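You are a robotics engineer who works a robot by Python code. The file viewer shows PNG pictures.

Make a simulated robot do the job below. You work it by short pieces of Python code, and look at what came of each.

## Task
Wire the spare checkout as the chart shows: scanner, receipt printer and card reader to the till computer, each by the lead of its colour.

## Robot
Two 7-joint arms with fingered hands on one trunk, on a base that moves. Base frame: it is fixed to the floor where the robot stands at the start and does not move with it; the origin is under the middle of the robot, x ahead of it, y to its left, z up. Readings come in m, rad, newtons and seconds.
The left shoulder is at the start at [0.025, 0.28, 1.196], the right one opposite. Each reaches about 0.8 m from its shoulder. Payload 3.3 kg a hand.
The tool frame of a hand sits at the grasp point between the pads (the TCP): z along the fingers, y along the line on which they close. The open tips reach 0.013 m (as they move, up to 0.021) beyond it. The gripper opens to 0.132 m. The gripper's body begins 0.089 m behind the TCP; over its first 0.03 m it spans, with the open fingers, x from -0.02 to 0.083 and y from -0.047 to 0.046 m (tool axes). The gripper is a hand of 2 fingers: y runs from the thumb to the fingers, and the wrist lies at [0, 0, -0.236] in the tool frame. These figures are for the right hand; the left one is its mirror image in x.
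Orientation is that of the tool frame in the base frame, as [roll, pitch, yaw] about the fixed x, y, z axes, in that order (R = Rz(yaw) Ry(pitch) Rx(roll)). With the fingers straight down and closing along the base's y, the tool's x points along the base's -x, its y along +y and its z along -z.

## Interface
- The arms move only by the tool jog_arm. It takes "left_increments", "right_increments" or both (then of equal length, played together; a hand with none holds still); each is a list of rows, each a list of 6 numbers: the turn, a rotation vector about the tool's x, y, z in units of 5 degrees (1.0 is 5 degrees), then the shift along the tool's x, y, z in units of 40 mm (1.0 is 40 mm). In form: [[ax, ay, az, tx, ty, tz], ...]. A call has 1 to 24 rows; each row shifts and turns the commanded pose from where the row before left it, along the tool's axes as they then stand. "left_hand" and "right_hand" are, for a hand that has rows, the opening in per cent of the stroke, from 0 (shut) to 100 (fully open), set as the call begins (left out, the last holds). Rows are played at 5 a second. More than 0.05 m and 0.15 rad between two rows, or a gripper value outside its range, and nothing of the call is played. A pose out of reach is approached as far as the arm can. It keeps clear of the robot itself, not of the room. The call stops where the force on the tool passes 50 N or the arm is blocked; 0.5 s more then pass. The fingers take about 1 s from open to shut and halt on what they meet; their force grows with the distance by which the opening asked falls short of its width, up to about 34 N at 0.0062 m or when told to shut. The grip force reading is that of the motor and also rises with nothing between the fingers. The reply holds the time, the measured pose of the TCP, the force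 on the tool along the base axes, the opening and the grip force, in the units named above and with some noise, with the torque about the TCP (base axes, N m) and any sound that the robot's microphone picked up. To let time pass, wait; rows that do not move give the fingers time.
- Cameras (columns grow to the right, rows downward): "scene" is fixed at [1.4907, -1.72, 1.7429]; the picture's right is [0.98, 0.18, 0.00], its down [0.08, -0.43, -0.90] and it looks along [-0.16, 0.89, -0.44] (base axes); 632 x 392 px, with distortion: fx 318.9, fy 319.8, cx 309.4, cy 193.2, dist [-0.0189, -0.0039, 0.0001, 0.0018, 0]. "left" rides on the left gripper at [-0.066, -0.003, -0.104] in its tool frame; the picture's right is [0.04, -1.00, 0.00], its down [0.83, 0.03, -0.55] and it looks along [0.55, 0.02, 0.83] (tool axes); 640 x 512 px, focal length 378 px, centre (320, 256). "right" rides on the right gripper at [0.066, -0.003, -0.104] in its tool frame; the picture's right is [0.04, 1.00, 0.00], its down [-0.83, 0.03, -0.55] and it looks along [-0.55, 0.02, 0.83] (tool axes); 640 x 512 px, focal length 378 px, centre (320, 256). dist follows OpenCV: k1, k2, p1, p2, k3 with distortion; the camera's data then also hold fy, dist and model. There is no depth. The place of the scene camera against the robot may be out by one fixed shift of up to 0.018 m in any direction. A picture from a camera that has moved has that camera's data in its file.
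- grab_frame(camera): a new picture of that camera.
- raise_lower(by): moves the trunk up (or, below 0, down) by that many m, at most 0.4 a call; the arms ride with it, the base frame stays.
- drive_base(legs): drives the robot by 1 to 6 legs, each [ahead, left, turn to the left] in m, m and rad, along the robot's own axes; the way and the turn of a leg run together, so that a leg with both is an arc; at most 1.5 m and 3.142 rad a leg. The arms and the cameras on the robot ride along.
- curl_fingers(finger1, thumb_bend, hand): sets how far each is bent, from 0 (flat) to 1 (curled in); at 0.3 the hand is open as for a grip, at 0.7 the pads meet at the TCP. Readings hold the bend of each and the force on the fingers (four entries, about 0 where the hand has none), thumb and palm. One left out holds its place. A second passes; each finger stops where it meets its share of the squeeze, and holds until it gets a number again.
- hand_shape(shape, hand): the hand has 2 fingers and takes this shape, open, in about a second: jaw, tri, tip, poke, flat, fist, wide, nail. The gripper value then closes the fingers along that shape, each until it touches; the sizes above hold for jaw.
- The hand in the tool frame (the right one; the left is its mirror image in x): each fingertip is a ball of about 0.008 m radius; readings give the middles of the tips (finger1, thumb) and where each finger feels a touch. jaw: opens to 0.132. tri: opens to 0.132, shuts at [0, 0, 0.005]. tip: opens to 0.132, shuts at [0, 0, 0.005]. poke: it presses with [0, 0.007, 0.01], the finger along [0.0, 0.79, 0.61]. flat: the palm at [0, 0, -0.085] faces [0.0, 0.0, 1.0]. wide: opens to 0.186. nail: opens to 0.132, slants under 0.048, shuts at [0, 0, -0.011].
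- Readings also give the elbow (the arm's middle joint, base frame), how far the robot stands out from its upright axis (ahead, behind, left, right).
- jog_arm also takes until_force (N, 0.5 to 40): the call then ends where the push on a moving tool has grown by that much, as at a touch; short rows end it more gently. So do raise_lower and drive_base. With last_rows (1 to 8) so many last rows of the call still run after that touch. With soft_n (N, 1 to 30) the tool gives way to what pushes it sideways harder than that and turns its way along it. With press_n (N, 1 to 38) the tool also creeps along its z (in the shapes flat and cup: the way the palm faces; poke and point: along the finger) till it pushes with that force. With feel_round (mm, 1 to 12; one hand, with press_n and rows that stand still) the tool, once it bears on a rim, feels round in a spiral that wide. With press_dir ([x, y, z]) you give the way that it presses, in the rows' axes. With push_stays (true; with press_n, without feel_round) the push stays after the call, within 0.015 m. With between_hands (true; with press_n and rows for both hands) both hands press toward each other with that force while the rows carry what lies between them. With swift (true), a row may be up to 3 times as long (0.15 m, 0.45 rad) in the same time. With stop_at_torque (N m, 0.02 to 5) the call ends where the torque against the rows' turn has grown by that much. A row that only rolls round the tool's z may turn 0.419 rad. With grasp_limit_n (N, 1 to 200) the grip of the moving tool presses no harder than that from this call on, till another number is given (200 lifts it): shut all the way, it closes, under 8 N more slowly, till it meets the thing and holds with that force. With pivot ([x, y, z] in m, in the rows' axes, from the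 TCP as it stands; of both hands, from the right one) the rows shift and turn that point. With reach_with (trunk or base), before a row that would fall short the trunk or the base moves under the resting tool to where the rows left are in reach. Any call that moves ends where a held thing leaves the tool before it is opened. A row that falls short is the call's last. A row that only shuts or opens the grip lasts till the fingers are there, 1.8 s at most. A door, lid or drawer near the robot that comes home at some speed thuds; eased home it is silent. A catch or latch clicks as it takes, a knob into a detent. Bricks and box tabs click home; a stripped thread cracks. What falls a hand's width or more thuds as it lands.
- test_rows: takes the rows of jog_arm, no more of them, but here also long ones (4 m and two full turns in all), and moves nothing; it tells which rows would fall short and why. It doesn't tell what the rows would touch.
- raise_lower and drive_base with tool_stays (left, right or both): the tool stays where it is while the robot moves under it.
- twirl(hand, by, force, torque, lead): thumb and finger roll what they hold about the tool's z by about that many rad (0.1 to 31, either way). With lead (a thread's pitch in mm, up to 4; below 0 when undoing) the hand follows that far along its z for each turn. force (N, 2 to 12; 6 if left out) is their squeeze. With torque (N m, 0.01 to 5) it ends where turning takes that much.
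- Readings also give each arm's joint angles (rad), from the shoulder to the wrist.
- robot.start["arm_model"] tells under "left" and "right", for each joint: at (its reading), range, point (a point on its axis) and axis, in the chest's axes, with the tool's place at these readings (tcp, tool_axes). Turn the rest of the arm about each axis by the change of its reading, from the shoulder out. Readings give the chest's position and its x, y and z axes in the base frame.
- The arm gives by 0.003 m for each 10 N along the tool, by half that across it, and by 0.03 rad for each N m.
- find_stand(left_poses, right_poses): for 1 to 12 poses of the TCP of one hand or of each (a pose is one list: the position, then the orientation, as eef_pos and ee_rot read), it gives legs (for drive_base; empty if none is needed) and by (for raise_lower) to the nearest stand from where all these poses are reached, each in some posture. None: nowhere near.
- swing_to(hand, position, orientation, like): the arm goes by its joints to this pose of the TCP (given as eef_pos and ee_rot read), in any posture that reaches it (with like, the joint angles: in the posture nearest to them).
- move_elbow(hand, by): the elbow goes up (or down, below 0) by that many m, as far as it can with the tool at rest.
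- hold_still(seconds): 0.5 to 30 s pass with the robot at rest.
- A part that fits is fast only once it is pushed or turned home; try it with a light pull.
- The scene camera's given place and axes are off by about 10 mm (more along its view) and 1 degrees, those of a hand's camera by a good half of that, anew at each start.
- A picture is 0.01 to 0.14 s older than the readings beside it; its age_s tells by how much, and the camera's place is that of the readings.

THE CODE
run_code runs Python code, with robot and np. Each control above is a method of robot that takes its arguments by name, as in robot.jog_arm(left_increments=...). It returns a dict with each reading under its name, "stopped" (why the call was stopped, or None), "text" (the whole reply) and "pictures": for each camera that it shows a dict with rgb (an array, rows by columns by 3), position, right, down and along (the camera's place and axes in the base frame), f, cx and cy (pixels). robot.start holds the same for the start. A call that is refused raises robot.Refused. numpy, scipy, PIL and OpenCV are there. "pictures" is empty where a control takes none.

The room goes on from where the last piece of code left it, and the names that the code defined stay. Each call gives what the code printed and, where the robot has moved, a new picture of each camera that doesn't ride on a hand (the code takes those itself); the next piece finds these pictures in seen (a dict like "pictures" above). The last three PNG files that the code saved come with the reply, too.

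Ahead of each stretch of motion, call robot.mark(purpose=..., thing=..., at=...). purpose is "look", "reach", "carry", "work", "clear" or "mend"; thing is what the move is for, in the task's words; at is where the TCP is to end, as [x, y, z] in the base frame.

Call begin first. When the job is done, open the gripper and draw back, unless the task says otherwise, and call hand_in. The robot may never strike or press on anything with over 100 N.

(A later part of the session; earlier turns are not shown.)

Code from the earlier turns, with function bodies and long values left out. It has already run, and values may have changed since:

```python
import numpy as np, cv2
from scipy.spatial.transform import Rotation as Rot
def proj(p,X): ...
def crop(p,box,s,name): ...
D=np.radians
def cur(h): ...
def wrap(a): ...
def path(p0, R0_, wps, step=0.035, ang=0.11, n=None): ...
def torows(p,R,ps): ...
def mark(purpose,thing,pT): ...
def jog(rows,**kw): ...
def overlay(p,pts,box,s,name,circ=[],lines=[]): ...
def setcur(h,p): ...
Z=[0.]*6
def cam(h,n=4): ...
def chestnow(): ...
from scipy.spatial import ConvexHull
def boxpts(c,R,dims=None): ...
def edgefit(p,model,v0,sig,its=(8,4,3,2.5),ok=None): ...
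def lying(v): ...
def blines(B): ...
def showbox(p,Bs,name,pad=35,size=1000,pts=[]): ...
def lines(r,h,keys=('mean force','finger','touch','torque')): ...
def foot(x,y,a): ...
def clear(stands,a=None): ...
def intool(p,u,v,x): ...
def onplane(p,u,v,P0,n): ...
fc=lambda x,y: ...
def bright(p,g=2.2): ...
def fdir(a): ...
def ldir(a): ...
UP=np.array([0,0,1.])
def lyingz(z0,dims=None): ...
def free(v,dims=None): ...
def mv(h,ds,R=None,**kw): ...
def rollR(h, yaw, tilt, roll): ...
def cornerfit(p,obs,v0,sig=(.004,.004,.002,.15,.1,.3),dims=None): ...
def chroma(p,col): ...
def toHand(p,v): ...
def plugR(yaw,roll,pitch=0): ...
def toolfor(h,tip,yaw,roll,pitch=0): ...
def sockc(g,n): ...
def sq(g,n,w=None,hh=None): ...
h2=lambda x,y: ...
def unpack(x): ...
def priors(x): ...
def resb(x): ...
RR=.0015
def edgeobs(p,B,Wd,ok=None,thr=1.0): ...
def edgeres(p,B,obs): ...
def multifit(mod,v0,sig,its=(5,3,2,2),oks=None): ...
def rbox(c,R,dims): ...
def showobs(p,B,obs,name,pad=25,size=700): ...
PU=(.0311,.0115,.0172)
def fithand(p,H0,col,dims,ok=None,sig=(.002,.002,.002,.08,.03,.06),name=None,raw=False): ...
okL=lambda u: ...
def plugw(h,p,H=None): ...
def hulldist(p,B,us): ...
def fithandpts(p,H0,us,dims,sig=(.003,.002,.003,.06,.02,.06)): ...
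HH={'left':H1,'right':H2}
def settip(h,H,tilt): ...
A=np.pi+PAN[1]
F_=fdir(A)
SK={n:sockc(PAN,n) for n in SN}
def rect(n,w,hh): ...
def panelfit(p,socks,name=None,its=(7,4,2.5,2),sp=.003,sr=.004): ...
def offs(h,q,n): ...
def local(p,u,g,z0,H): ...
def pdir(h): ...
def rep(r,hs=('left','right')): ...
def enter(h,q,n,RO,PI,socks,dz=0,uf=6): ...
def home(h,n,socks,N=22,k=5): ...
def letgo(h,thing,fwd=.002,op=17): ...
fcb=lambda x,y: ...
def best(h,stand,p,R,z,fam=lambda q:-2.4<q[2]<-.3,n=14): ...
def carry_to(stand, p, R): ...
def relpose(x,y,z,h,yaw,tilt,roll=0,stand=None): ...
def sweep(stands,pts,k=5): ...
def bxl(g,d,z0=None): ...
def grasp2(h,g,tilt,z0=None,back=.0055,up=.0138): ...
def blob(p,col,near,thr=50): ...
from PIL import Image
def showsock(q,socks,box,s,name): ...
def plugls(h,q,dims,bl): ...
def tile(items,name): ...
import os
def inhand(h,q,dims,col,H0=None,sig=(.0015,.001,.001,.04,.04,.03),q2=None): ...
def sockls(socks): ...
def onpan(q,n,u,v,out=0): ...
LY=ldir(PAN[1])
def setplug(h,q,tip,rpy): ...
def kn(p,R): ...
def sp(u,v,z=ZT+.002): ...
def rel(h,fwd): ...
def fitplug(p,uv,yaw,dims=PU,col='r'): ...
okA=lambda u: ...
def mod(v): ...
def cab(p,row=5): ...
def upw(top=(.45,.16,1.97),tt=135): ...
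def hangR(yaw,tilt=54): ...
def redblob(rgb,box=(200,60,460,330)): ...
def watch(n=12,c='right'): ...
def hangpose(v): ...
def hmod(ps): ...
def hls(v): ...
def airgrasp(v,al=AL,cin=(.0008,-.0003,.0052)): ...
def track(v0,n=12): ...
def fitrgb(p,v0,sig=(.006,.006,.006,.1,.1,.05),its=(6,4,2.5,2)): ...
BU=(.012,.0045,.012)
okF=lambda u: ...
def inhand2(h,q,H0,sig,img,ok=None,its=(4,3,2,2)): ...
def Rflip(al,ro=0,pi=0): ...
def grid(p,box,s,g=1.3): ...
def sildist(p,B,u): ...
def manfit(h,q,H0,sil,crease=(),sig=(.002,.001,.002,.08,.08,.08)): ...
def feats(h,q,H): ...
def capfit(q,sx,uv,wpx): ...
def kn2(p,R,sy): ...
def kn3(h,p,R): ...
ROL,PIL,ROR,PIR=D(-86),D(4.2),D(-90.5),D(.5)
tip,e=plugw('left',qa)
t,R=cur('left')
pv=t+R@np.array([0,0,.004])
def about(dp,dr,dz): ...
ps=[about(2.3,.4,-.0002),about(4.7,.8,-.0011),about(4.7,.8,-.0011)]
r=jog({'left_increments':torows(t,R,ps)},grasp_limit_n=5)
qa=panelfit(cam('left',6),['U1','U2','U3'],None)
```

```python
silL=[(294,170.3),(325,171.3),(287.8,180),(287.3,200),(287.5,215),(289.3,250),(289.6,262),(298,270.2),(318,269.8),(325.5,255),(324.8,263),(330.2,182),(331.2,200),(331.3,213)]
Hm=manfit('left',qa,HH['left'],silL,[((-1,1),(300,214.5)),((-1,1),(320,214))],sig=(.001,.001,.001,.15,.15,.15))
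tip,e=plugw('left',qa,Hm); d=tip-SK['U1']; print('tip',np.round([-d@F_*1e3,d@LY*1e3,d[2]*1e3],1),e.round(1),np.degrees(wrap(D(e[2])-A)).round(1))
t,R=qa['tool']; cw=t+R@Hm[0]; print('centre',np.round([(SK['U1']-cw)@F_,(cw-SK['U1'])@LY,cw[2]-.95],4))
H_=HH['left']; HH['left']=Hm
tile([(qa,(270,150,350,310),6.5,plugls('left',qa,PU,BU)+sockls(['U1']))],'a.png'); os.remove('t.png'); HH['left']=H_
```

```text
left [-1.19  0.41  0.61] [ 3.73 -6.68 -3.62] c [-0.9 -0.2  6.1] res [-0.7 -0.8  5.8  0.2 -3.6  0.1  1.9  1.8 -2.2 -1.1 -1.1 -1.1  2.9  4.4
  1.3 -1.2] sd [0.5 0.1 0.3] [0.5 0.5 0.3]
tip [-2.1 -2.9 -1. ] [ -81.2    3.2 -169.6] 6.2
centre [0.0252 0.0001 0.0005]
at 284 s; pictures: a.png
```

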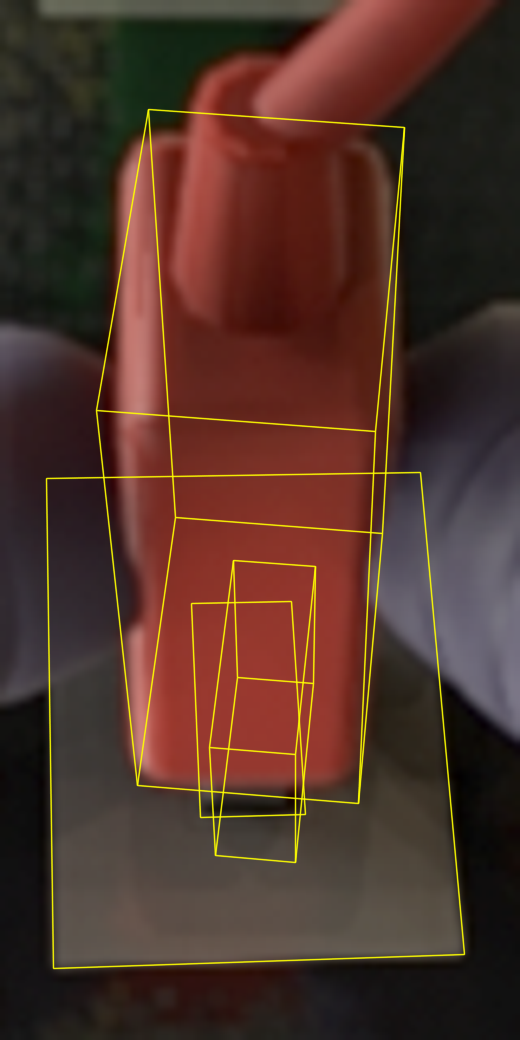

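```python
def sildist(p,B,u):
    U=np.array([proj(p,X) for X in B]); dep=(B-p['position'])@p['along']; hull=ConvexHull(U); hv=hull.vertices; bestd=None; u=np.array(u,float)
    sg=1 if (hull.equations[:,:2]@u+hull.equations[:,2]).max()>0 else -1
    for a,b in zip(hv,np.roll(hv,-1)):
        d=U[b]-U[a]; t=np.clip((u-U[a])@d/(d@d),0,1); dd=np.linalg.norm(u-U[a]-t*d)
        if bestd is None or dd<bestd[0]: bestd=(dd,RR*p['f']/(dep[a]*(1-t)+dep[b]*t))
    return sg*bestd[0]-bestd[1]
H0=(R.T@(SK['U1']-F_*.0245-t),R.T@plugR(A+D(3),D(-90),0))
Hm=manfit('left',qa,H0,silL,[((-1,1),(300,214.5)),((-1,1),(320,214))],sig=(.001,.001,.001,.15,.15,.15))
tip,e=plugw('left',qa,Hm); d=tip-SK['U1']; print('tip',np.round([-d@F_*1e3,d@LY*1e3,d[2]*1e3],1),e.round(1),np.degrees(wrap(D(e[2])-A)).round(1))
cw=t+R@Hm[0]; print('centre',np.round([(SK['U1']-cw)@F_,(cw-SK['U1'])@LY,cw[2]-.95],4))
H_=HH['left']; HH['left']=Hm
tile([(qa,(270,150,350,310),6.5,plugls('left',qa,PU,BU)+sockls(['U1']))],'a.png'); os.remove('t.png'); HH['left']=H_
```

```text
left [-0.73 -1.19  0.01] [-0.83 -2.69 -0.24] c [-1.   0.5  5.9] res [-0.3 -1.1  0.7  1.6  1.2 -0.8 -0.2 -0.5  0.2 -0.3  0.9  3.5  1.  -2.1
 -0.4 -0.5] sd [0.5 0.1 0.3] [0.5 0.5 0.3]
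tip [-2.1 -2.7  1.3] [ -90.8   -0.2 -170.1] 5.7
centre [0.0252 0.     0.0012]
at 284 s; pictures: a.png
```

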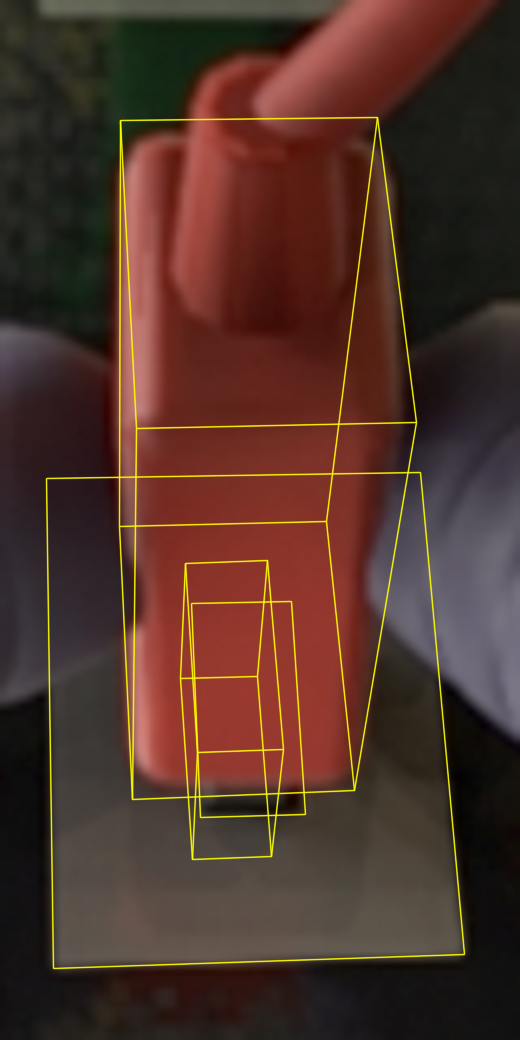

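```python
setcur('left',qa)
r=mv('left',[-LY*.001-UP*.0002,-LY*.0019-UP*.0003,-LY*.0019-UP*.0003]); lines(r,'left',('mean','torque','touch'))
qa=panelfit(cam('left',6),['U1','U2','U3'],None); offs('left',qa,'U1'); t,R=qa['tool']
Hs=(R.T@(SK['U1']-F_*.024-t),R.T@plugR(A,D(-90),0)); print('square plug features',feats('left',qa,Hs),Hs[0].round(4))
H_=HH['left']; HH['left']=Hs; ls=plugls('left',qa,PU,BU); HH['left']=H_
overlay(bright(qa,1.3),[],(270,155,350,310),7,'t.png',lines=ls)
Image.fromarray(np.hstack([grid(qa,(270,155,350,310),7),np.array(Image.open('t.png'))])).save('b.png'); os.remove('t.png')
```

```text
t 285.6 stopped: None base [1.612 0.122] 184.0 chest z 1.3122 out [0.514, 0.297, 0.521, 0.546]
  left [ 1.1333 -0.1301  0.9487] yaw 130.0 tilt 84.6 roll 83.1 F [-0.5 -0.6  1.4] w 0.0082 g 3.2 q [0.789, 0.749, -1.698, 0.991, 0.613, 0.787, 1.372] elb [ 1.46 -0.35  1.15]
['left_wrist_torque: [-0.01, 0.05, 0.03]', 'left_touch: [[0.0012, 0.0069, 0.0049], [-0.0007, -0.0045, 0.0046]]']
panel fit [ 0.5  0.2 -0.5] [-0.02 -0.03 -0.01] 146 0.12
tip: out -2.8  +Y -2.4  up -4.2 mm roll,pitch,yaw-err -85.5 7.7 0.0
square plug features [167.4 214.7 261.6 267.  160.3] [-0.0011  0.0008  0.0094]
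at 286 s; pictures: scene, b.png
```

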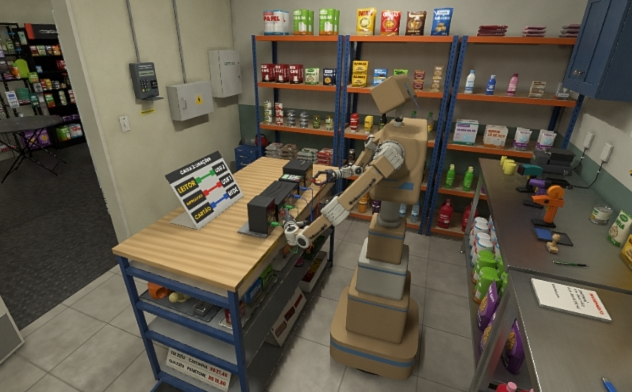

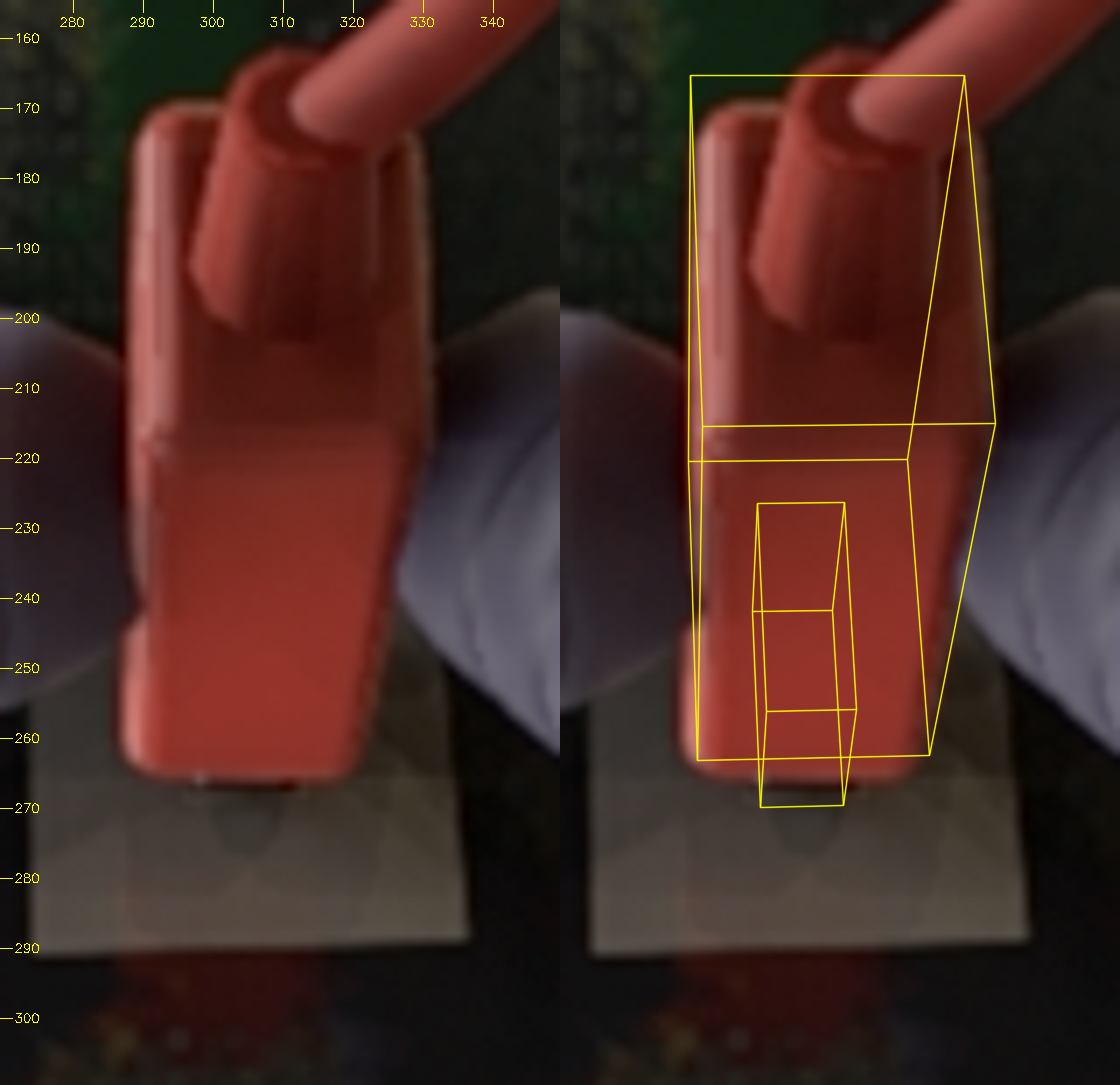

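```python
setcur('left',qa); mark('work','red lead',cur('left')[0]+F_*.009)
r=jog({'left_increments':[Z]},grasp_limit_n=200,left_hand=0)
setcur('left',qa)
r=mv('left',[UP*.0003]*7,press_n=24,press_dir=pdir('left')); lines(r,'left',('mean','torque','touch'))
qa=panelfit(cam('left',6),['U1','U2','U3'],None); offs('left',qa,'U1')
Image.fromarray(grid(qa,(270,155,350,310),7)).save('b.png')
```

```text
t 286.7 stopped: None base [1.612 0.122] 184.0 chest z 1.3122 out [0.513, 0.298, 0.521, 0.546]
  left [ 1.1329 -0.1299  0.9489] yaw 130.0 tilt 84.6 roll 83.1 F [-0.3 -0.1  0.7] w 0.0089 g 15.5 q [0.789, 0.749, -1.698, 0.991, 0.614, 0.787, 1.372] elb [ 1.46 -0.35  1.15]
t 288.4 stopped: None base [1.612 0.122] 184.0 chest z 1.3127 out [0.521, 0.297, 0.506, 0.545]
  left [ 1.1248 -0.1313  0.9499] yaw 129.5 tilt 84.7 roll 82.9 F [22.6  1.7  5. ] w 0.0098 g 33.7 q [0.785, 0.696, -1.655, 0.887, 0.585, 0.848, 1.395] elb [ 1.46 -0.33  1.14]
   HEARD snap
['left_mean force: [14.9, -2.47, 3.32]', 'left_wrist_torque: [0.02, 0.07, -0.01]', 'left_touch: [[0.0006, 0.0067, 0.0047], [0.0002, -0.0054, 0.0029]]']
panel fit [ 0.2 -0.4  0.7] [-0.15 -0.02  0.  ] 119 0.12
tip: out -11.0  +Y -1.8  up -4.6 mm roll,pitch,yaw-err -85.7 7.9 -0.4
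at 288 s; pictures: scene, b.png
```

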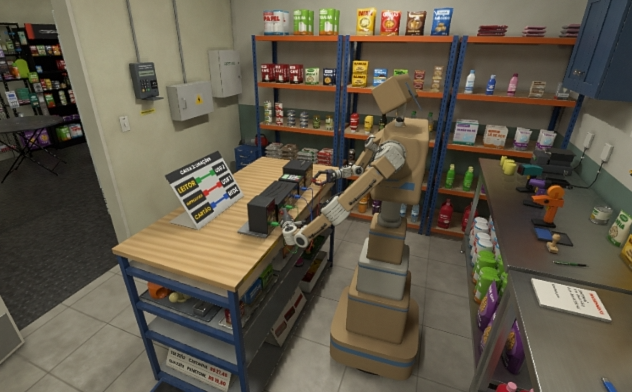

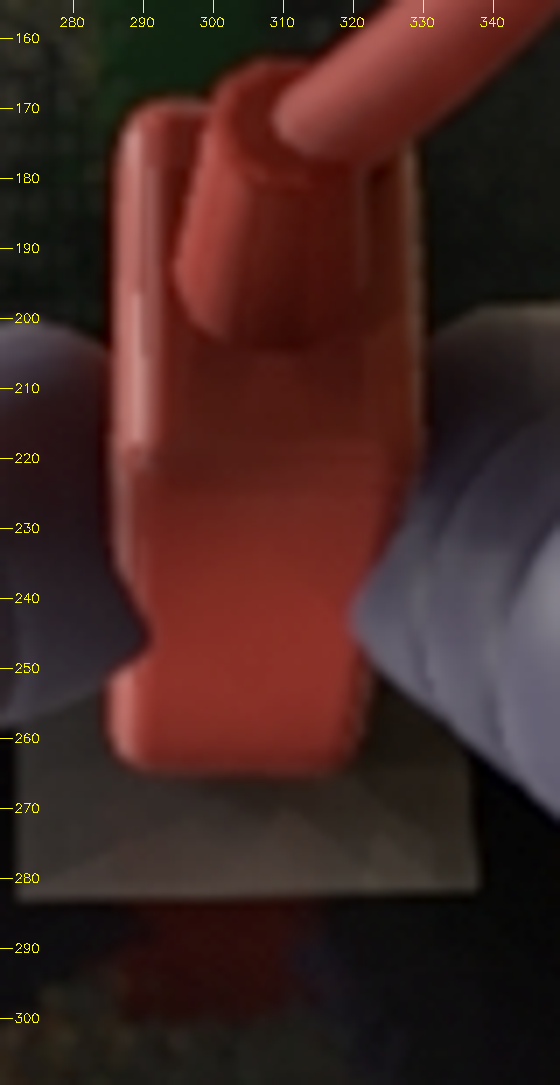

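```python
setcur('left',qa)
r=mv('left',[-F_*.005,-F_*.010,-F_*.0132,-F_*.0132,-F_*.0132]); lines(r,'left',('mean','torque'))
qa2=panelfit(cam('left',6),['U1','U2','U3'],None); offs('left',qa2,'U1')
qb=panelfit(cam('right',6),['PR'],None); offs('right',qb,'PR')
Image.fromarray(np.hstack([grid(qa2,(270,155,350,310),6),grid(qb,(290,90,370,245),6)])).save('b.png')
```

```text
t 289.4 stopped: None base [1.612 0.122] 184.0 chest z 1.3121 out [0.519, 0.298, 0.517, 0.546]
  left [ 1.1271 -0.1291  0.9495] yaw 130.5 tilt 84.5 roll 82.9 F [-5.5  1.   0.6] w 0.0098 g 34.1 q [0.787, 0.738, -1.679, 0.976, 0.597, 0.789, 1.37] elb [ 1.46 -0.34  1.14]
['left_mean force: [-4.41, 0.67, 0.98]', 'left_wrist_torque: [0.03, 0.02, 0.02]']
panel fit [-1.3 -0.7  1.3] [ 0.04 -0.01  0.03] 114 0.12
tip: out -9.6  +Y -1.8  up -3.9 mm roll,pitch,yaw-err -85.5 7.8 0.5
panel fit [1.2 0.6 0.1] [ 0.04  0.02 -0.31] 107 0.13
tip: out 2.3  +Y -1.1  up 0.8 mm roll,pitch,yaw-err -90.5 0.5 -0.2
at 290 s; pictures: scene, b.png
```

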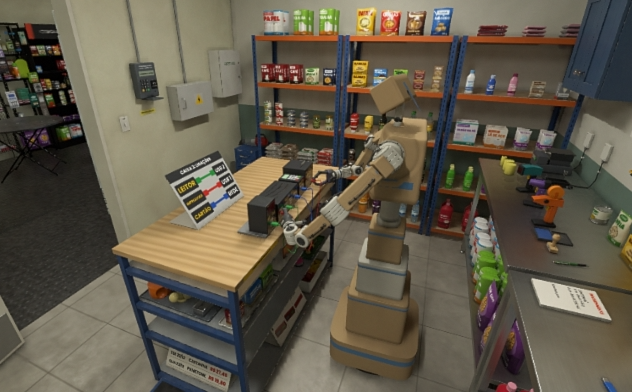

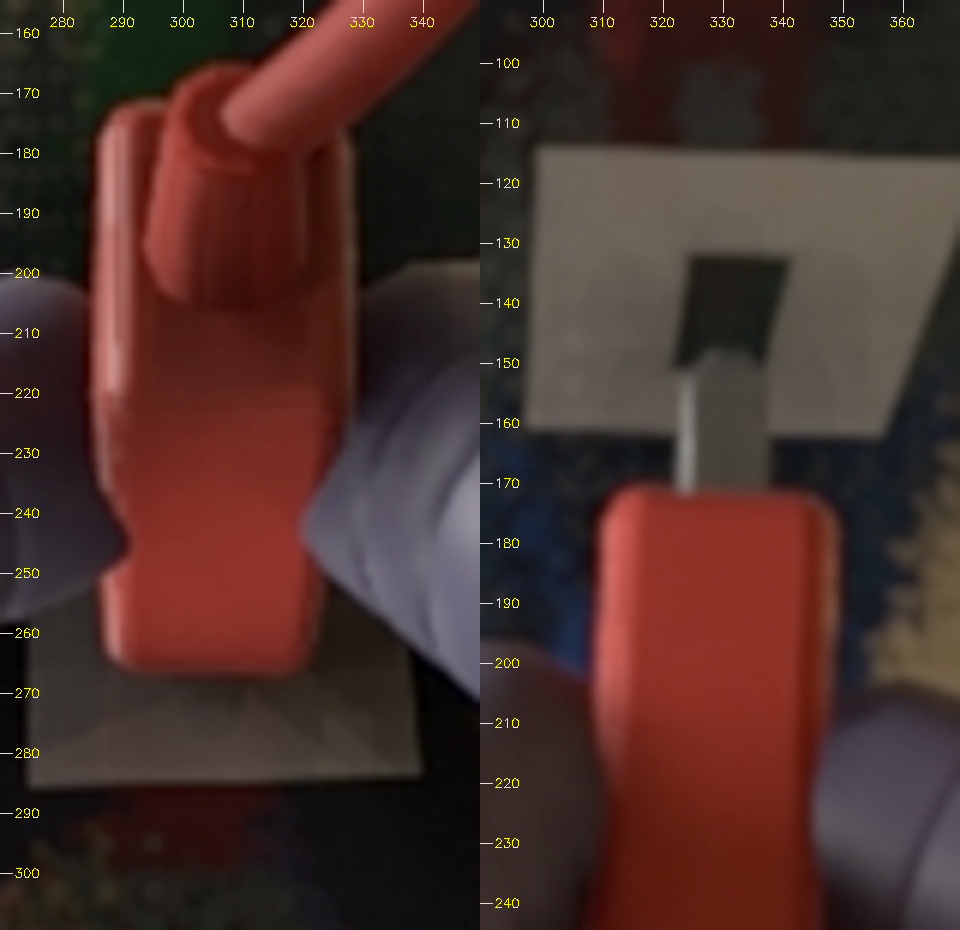

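```python
l0=rel('left',.0022)
FL=(np.array([1.265,-.36,1.05]),rollR('left',A,D(32),D(-62)))
pl=path(*l0[-1],[(np.array([1.225,-.215,1.01]),rollR('left',A,D(32),D(-74))),FL],.035,.1)
rows={'left_increments':torows(*cur('left'),l0+pl)}; print(len(rows['left_increments']),robot.test_rows(**rows)['text'].split('\n')[0])
mark('clear','red lead',FL[0])
r=jog(rows,left_hand=18); lines(r,'left',('touch',))
La=cam('left',8); crop(bright(La,1.3),(0,0,640,512),2,'a.png')
```

```text
14 every row is in reach
t 294.0 stopped: None base [1.612 0.122] 184.0 chest z 1.312 out [0.512, 0.298, 0.687, 0.544]
  left [ 1.2674 -0.3632  1.0484] yaw 152.8 tilt 66.7 roll 62.2 F [-0.7  0.8  1.1] w 0.0237 g 0.2 q [1.171, 1.587, -1.792, 1.449, -0.019, 0.983, 0.777] elb [ 1.61 -0.45  1.3 ]
[]
at 294 s; pictures: scene, a.png
```

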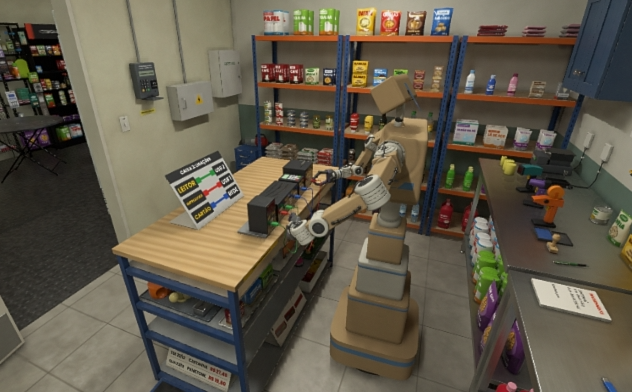

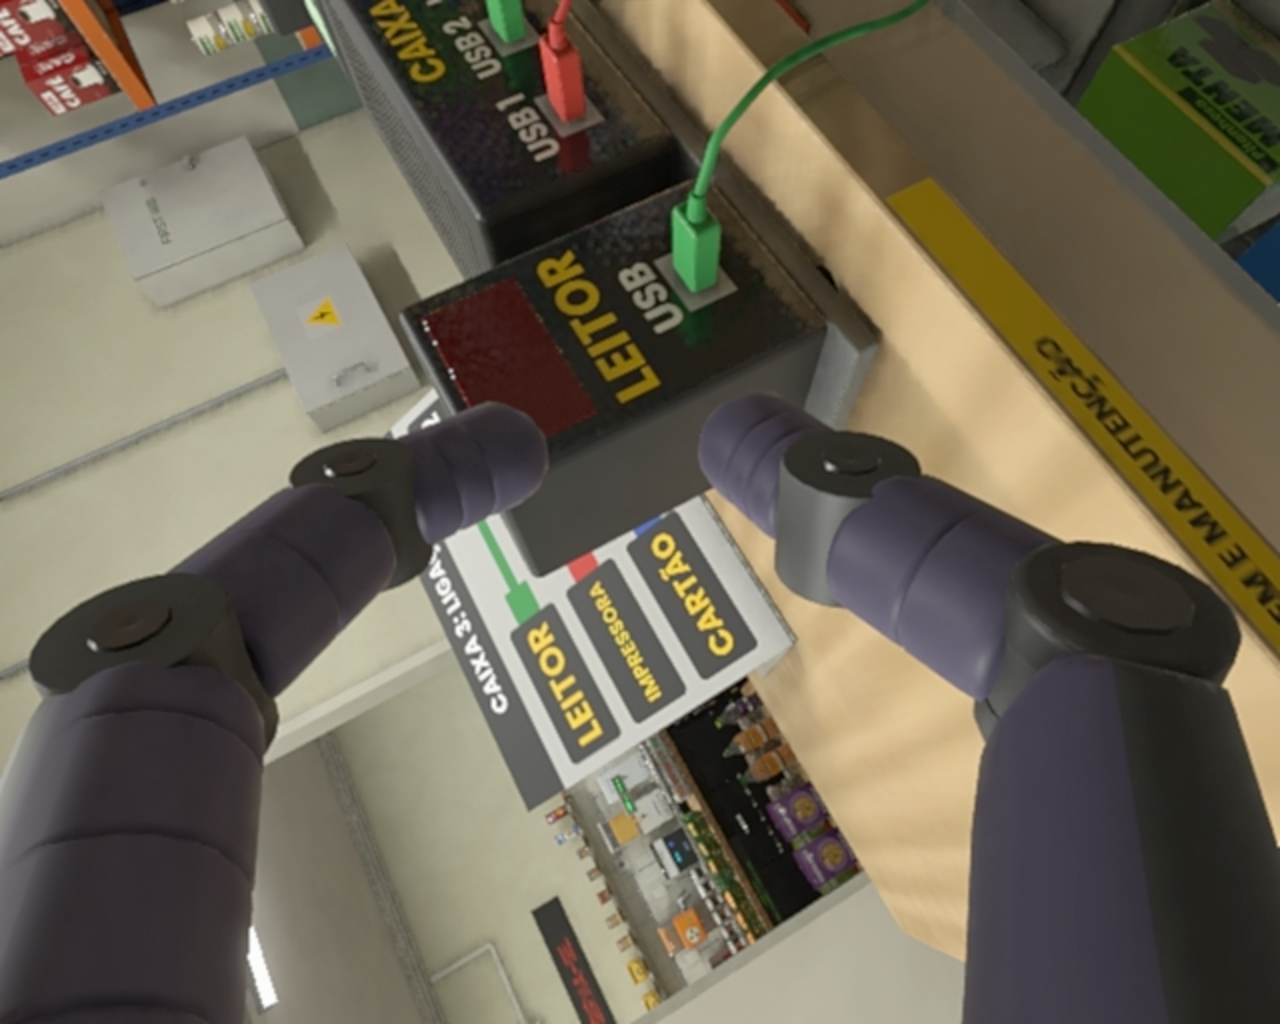

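```python
qb=panelfit(cam('right',6),['PR'],None); d=offs('right',qb,'PR'); setcur('right',qb)
dl=-LY*np.clip(d@LY,-.002,.002)*.8-UP*np.clip(d[2],-.002,.002)*.7
mark('work','red lead',toolfor('right',SK['PR']+F_*.012,A,ROR,PIR)[0])
r=mv('right',[F_*x+dl for x in (.002,.004,.006,.008,.010,.012,.014,.016)],until_force=8); lines(r,'right',('torque','touch'))
qb=panelfit(cam('right',6),['PR'],None); offs('right',qb,'PR')
Image.fromarray(grid(qb,(290,110,380,290),6)).save('b.png')
```

```text
panel fit [ 0.1  0.8 -0.9] [ 0.01  0.01 -0.16] 114 0.12
tip: out 2.5  +Y -2.3  up 1.3 mm roll,pitch,yaw-err -90.5 0.5 -0.1
t 295.6 stopped: stopped in row 6 (right hand): the force on the tool changed by as much as was asked; the commanded pose now lies on the row's line, as far along as the tool got base [1.612 0.122] 184.0 chest z 1.312 out [0.516, 0.298, 0.687, 0.541]
  right [1.0981 0.3311 0.9527] yaw -127.4 tilt 85.9 roll -85.9 F [ 2.   0.3 -1.3] w 0.0082 g 34.4 q [0.826, 0.808, -1.979, 1.169, 0.939, 0.363, -1.752] elb [1.41 0.58 1.16]
['right_wrist_torque: [-0.01, -0.02, 0.03]', 'right_touch: [[0.0, 0.0068, 0.0039], [0.0003, -0.0046, 0.0036]]']
panel fit [-0.6  1.5 -0.3] [ 0.01 -0.03 -0.25] 96 0.13
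tip: out -1.9  +Y -0.8  up 0.3 mm roll,pitch,yaw-err -90.6 0.6 -0.1
at 296 s; pictures: scene, b.png
```

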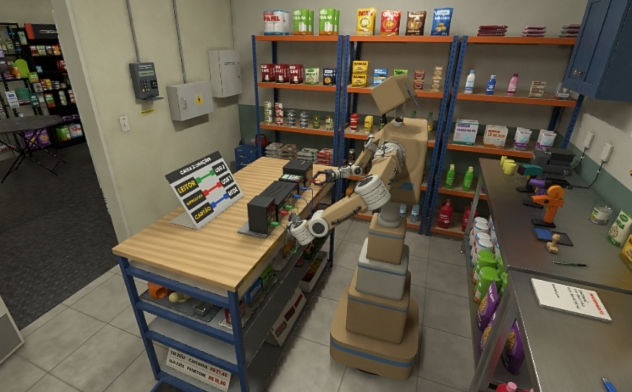

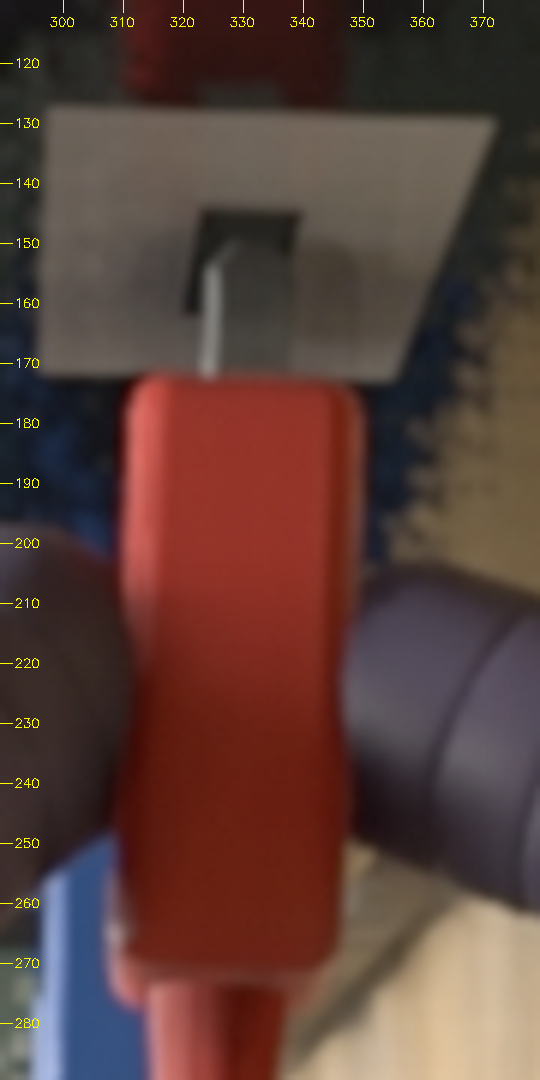

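```python
setcur('right',qb)
dl=LY*.0019-UP*.0006
r=mv('right',[dl*.5,dl,dl]); lines(r,'right',('mean','torque'))
qb=panelfit(cam('right',6),['PR'],None); offs('right',qb,'PR')
Image.fromarray(grid(qb,(290,110,380,290),6)).save('b.png')
```

```text
t 297.1 stopped: None base [1.612 0.122] 184.0 chest z 1.3133 out [0.517, 0.298, 0.687, 0.54]
  right [1.0981 0.3337 0.9528] yaw -127.5 tilt 86.0 roll -86.0 F [4.3 0.1 0. ] w 0.0082 g 34.3 q [0.824, 0.806, -1.974, 1.159, 0.941, 0.37, -1.745] elb [1.4  0.58 1.16]
['right_wrist_torque: [0.02, 0.0, 0.06]']
panel fit [-1.2  0.5 -0.9] [-0.02 -0.07 -0.14] 93 0.12
tip: out -2.3  +Y 0.1  up 0.1 mm roll,pitch,yaw-err -90.5 0.6 0.2
at 297 s; pictures: scene, b.png
```

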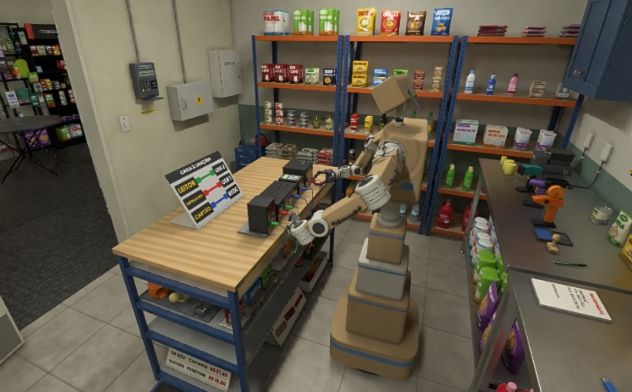

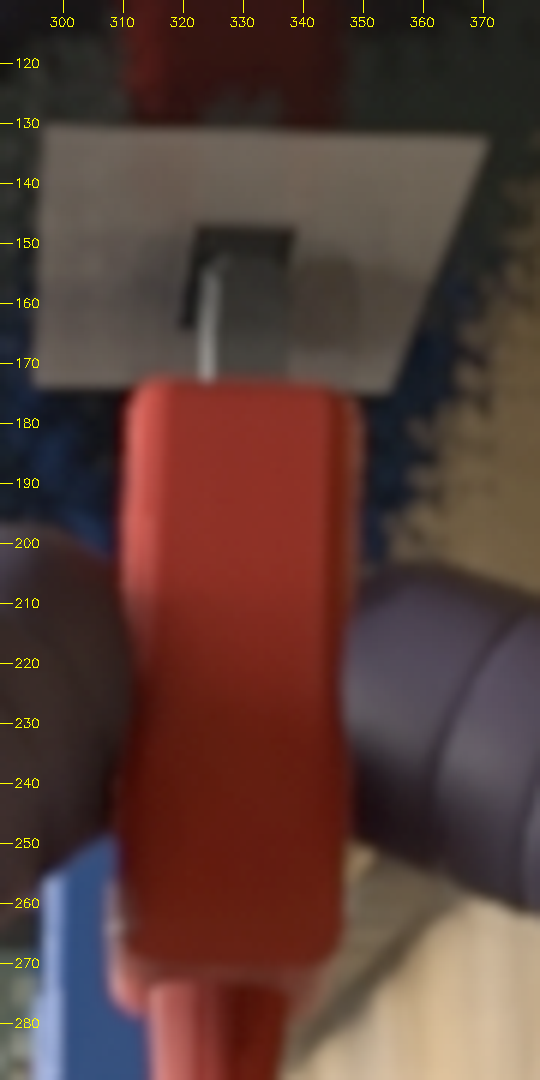

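```python
setcur('right',qb); mark('mend','red lead',cur('right')[0]-F_*.001)
r=mv('right',[-F_*.0032-UP*.0004,-F_*.0032-UP*.0004]); lines(r,'right',('mean','torque'))
Rb=cam('right',8); qb=panelfit(Rb,['PR'],None); offs('right',qb,'PR')
overlay(bright(qb,1.3),[],(290,110,380,290),6,'t.png',lines=plugls('right',qb,PU,BU))
Image.fromarray(np.hstack([grid(qb,(290,110,380,290),6),np.array(Image.open('t.png'))])).save('b.png'); os.remove('t.png')
```

```text
t 297.6 stopped: None base [1.612 0.122] 184.0 chest z 1.3126 out [0.516, 0.298, 0.687, 0.542]
  right [1.0994 0.3343 0.9534] yaw -127.6 tilt 86.0 roll -86.0 F [ 0.7 -0.5  1.5] w 0.0082 g 34.3 q [0.824, 0.812, -1.977, 1.171, 0.942, 0.363, -1.754] elb [1.41 0.58 1.16]
['right_wrist_torque: [0.0, 0.06, 0.01]']
panel fit [ 1.4  0.4 -0.3] [ 0.02 -0.02 -0.13] 100 0.14
tip: out -0.8  +Y 0.4  up -0.4 mm roll,pitch,yaw-err -90.5 0.6 -0.1
at 298 s; pictures: scene, b.png
```

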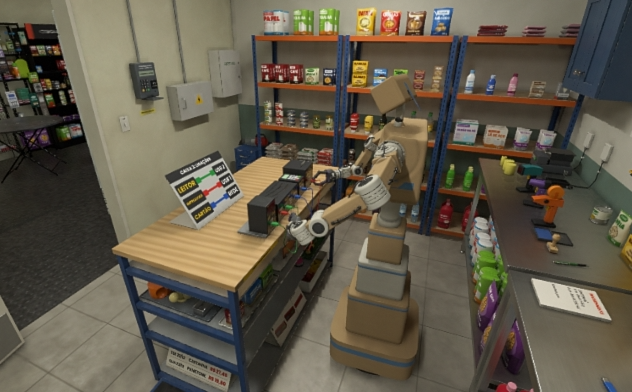

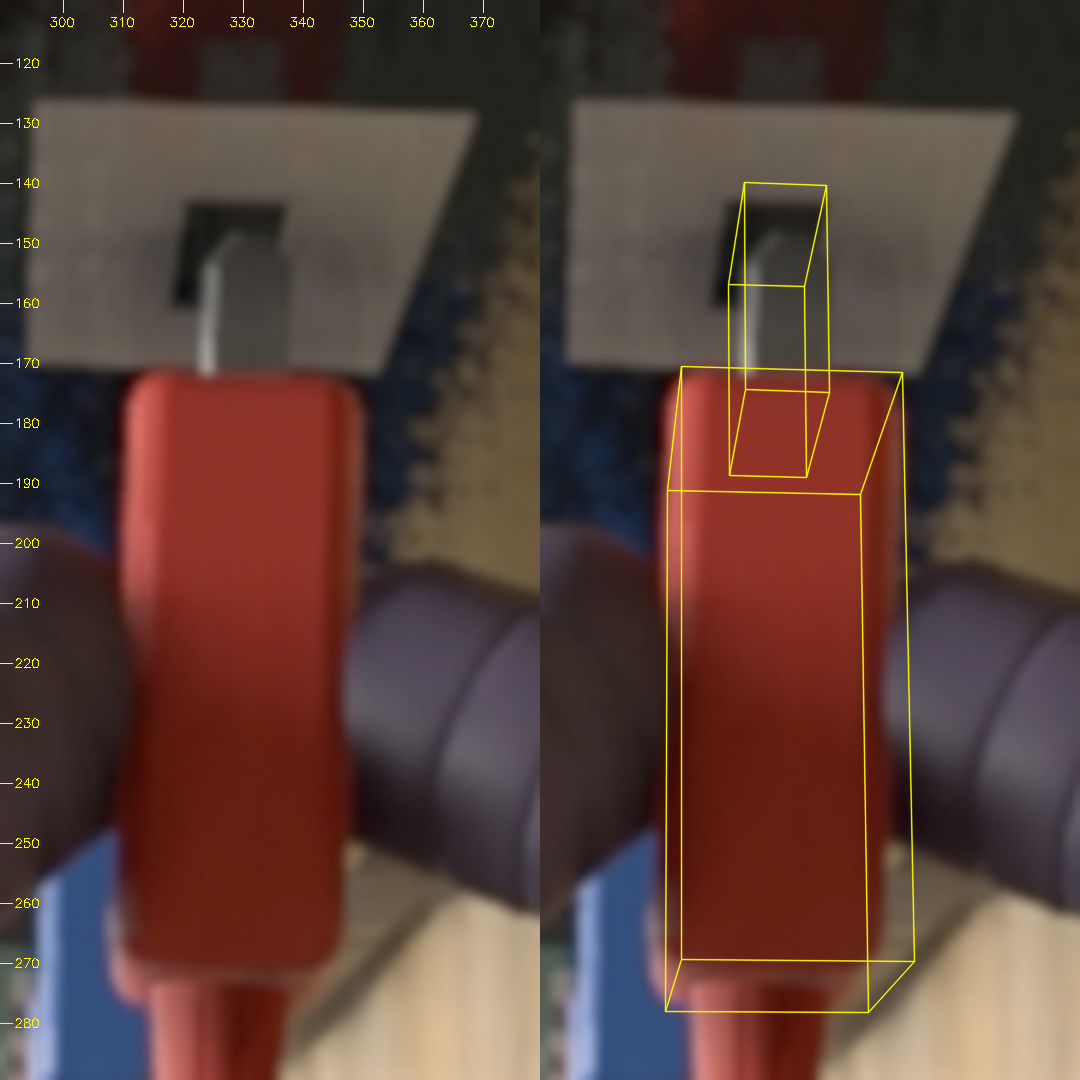

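```python
setcur('right',qb); t,R=cur('right'); pv=t+R@HH['right'][0]+(R@HH['right'][1])[:,0]*.025
Rw=Rot.from_rotvec(LY*D(2.6)).as_matrix(); dl=LY*.0004+UP*.0004+F_*.0003
pn,Rn=pv+Rw@(t-pv)+dl,Rw@R; print(np.degrees(Rot.from_matrix(Rn@HH['right'][1]).as_euler('xyz')).round(1),kn3('right',pn,Rn))
r=jog({'right_increments':torows(t,R,[(pn,Rn),(pn,Rn)])}); lines(r,'right',('mean','torque'))
qb=panelfit(cam('right',8),['PR'],None); offs('right',qb,'PR')
Image.fromarray(grid(qb,(295,120,375,200),11)).save('b.png')
```

```text
[ -90.5   -2.  -175.9] 0.9021
t 298.4 stopped: None base [1.612 0.122] 184.0 chest z 1.3126 out [0.515, 0.298, 0.687, 0.534]
  right [1.0995 0.3341 0.9498] yaw -129.6 tilt 87.9 roll -87.4 F [ 0.1  0.1 -0.5] w 0.0082 g 33.8 q [0.777, 0.778, -1.944, 1.098, 0.991, 0.398, -1.751] elb [1.41 0.58 1.14]
['right_wrist_torque: [0.0, 0.01, -0.01]']
panel fit [ 0.6  1.5 -0.3] [ 0.02 -0.03 -0.08] 97 0.14
tip: out -1.0  +Y 1.2  up -0.0 mm roll,pitch,yaw-err -90.3 -1.9 0.0
at 298 s; pictures: scene, b.png
```

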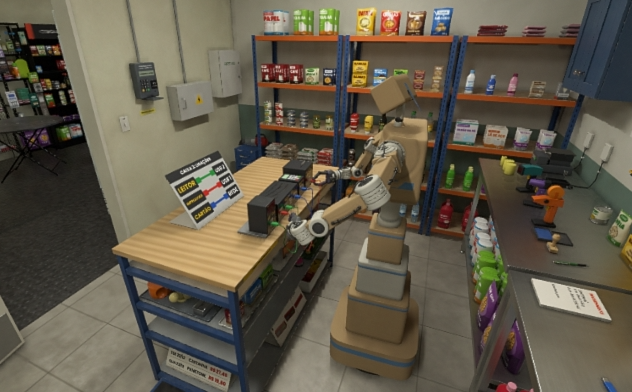

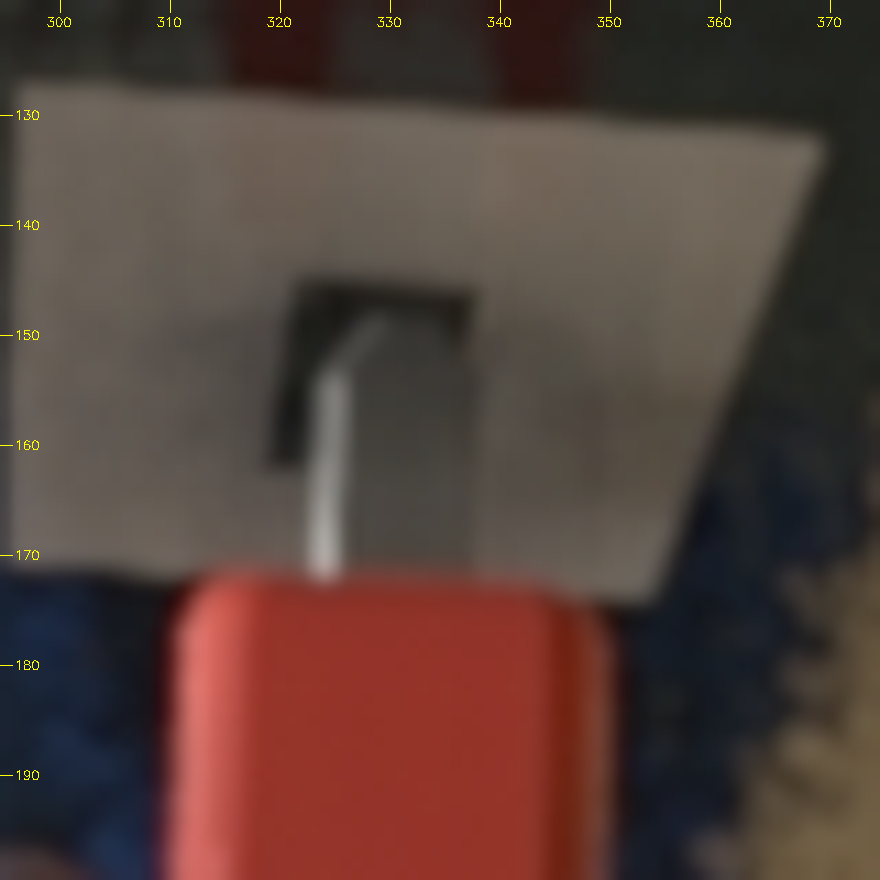

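```python
setcur('right',qb); mark('work','red lead',cur('right')[0]+F_*.011)
r=mv('right',[F_*x+UP*.0004 for x in (.002,.004,.006,.008,.010,.012)],until_force=8); lines(r,'right',('torque',))
qb=panelfit(cam('right',8),['PR'],None); offs('right',qb,'PR')
Image.fromarray(grid(qb,(290,120,380,290),6)).save('b.png')
```

```text
t 300.2 stopped: stopped in row 6 (right hand): the force on the tool changed by as much as was asked; the commanded pose now lies on the row's line, as far along as the tool got base [1.612 0.122] 184.0 chest z 1.3126 out [0.519, 0.298, 0.687, 0.53]
  right [1.0955 0.3349 0.9501] yaw -129.2 tilt 87.9 roll -87.3 F [1.4 0.7 0.8] w 0.0081 g 34.1 q [0.773, 0.763, -1.927, 1.059, 0.984, 0.419, -1.733] elb [1.41 0.57 1.15]
['right_wrist_torque: [-0.01, 0.04, 0.01]']
panel fit [-0.1  1.4  0.5] [-0.   -0.01 -0.15] 76 0.12
tip: out -5.9  +Y 1.2  up -0.3 mm roll,pitch,yaw-err -90.2 -2.1 0.3
at 300 s; pictures: scene, b.png
```

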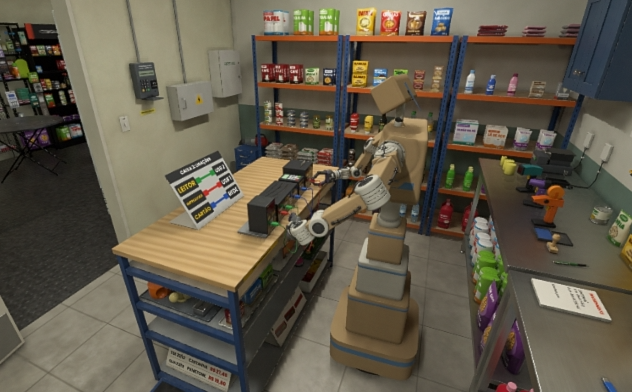

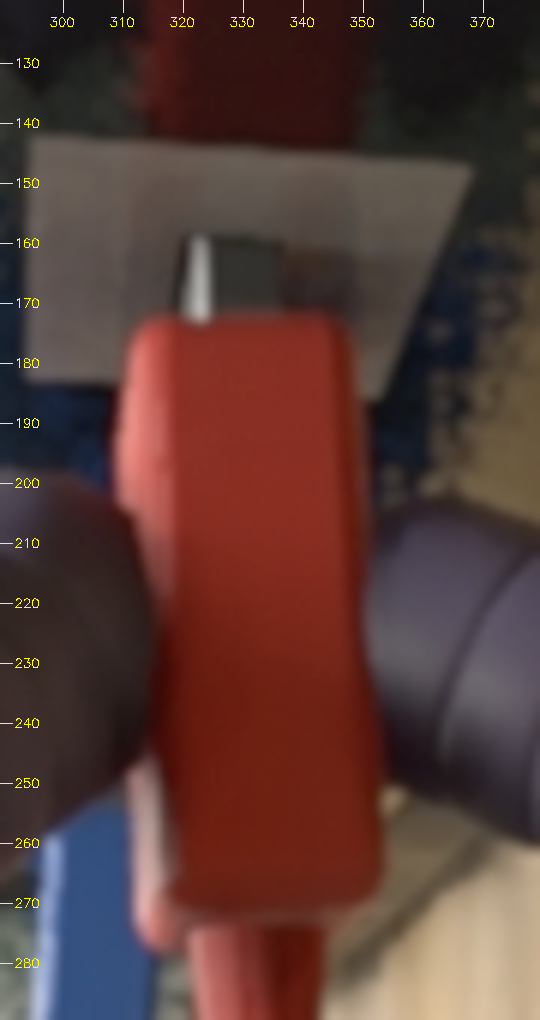

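```python
setcur('right',qb); t,R=cur('right')
Rn=Rot.from_rotvec(-LY*D(1.2)).as_matrix()@R; Rh=Rot.from_rotvec(-LY*D(.6)).as_matrix()@R
ps=[(t+UP*.0009,Rh)]+[(t+UP*.0013,Rn)]*6
r=jog({'right_increments':torows(t,R,ps)},press_n=22,press_dir=pdir('right')); lines(r,'right',('mean','torque'))
qb=panelfit(cam('right',8),['PR'],None); offs('right',qb,'PR')
Image.fromarray(grid(qb,(290,120,380,290),6)).save('b.png')
```

```text
t 301.8 stopped: None base [1.612 0.122] 184.0 chest z 1.3128 out [0.525, 0.298, 0.687, 0.529]
  right [1.0878 0.3331 0.9504] yaw -127.8 tilt 86.7 roll -86.5 F [18.7  2.1  4.3] w 0.0089 g 34.0 q [0.799, 0.759, -1.927, 1.049, 0.941, 0.424, -1.712] elb [1.4  0.57 1.14]
   HEARD snap
['right_mean force: [14.38, -1.38, 2.7]', 'right_wrist_torque: [-0.02, 0.02, 0.05]']
panel fit [ 1.   0.2 -1. ] [ 0.04 -0.   -0.07] 60 0.12
tip: out -11.6  +Y 1.3  up -0.1 mm roll,pitch,yaw-err -90.6 -0.7 0.5
at 302 s; pictures: scene, b.png
```

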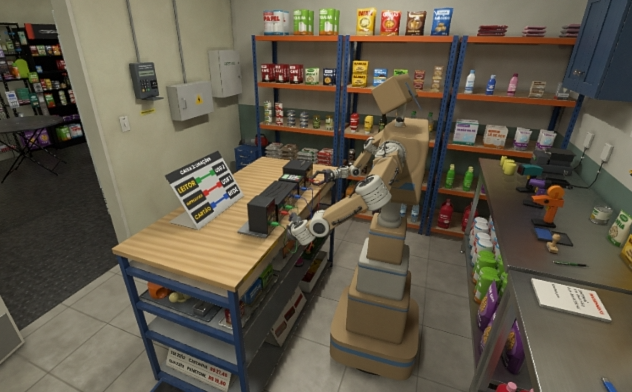

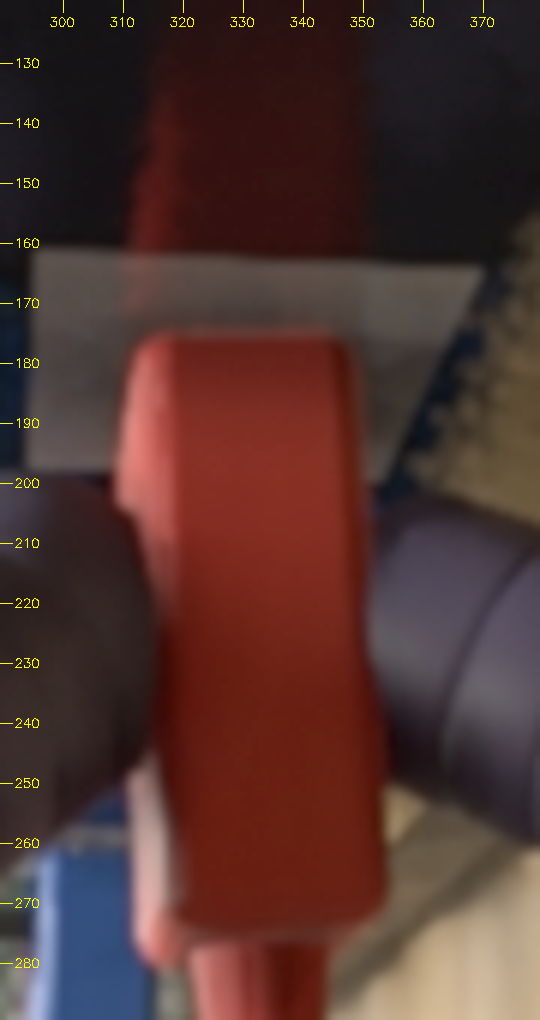

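```python
setcur('right',qb)
r=mv('right',[-F_*.004,-F_*.008,-F_*.0107,-F_*.0107,-F_*.0107]); lines(r,'right',('mean','torque'))
qb2=panelfit(cam('right',8),['PR'],None); offs('right',qb2,'PR')
Image.fromarray(np.hstack([grid(qb,(290,140,380,220),7),grid(qb2,(290,140,380,220),7)])).save('b.png')
```

```text
t 302.8 stopped: None base [1.612 0.122] 184.0 chest z 1.3124 out [0.524, 0.298, 0.687, 0.534]
  right [1.0898 0.3341 0.9509] yaw -128.4 tilt 86.8 roll -86.6 F [-0.8 -0.6 -1.1] w 0.0088 g 34.1 q [0.803, 0.778, -1.941, 1.096, 0.946, 0.398, -1.738] elb [1.41 0.58 1.15]
['right_mean force: [1.06, 0.15, -0.15]', 'right_wrist_torque: [0.0, 0.01, 0.02]']
panel fit [ 0.9  0.5 -0. ] [-0.   -0.   -0.06] 60 0.12
tip: out -10.7  +Y 1.5  up 0.2 mm roll,pitch,yaw-err -90.7 -0.7 0.1
at 303 s; pictures: scene, b.png
```

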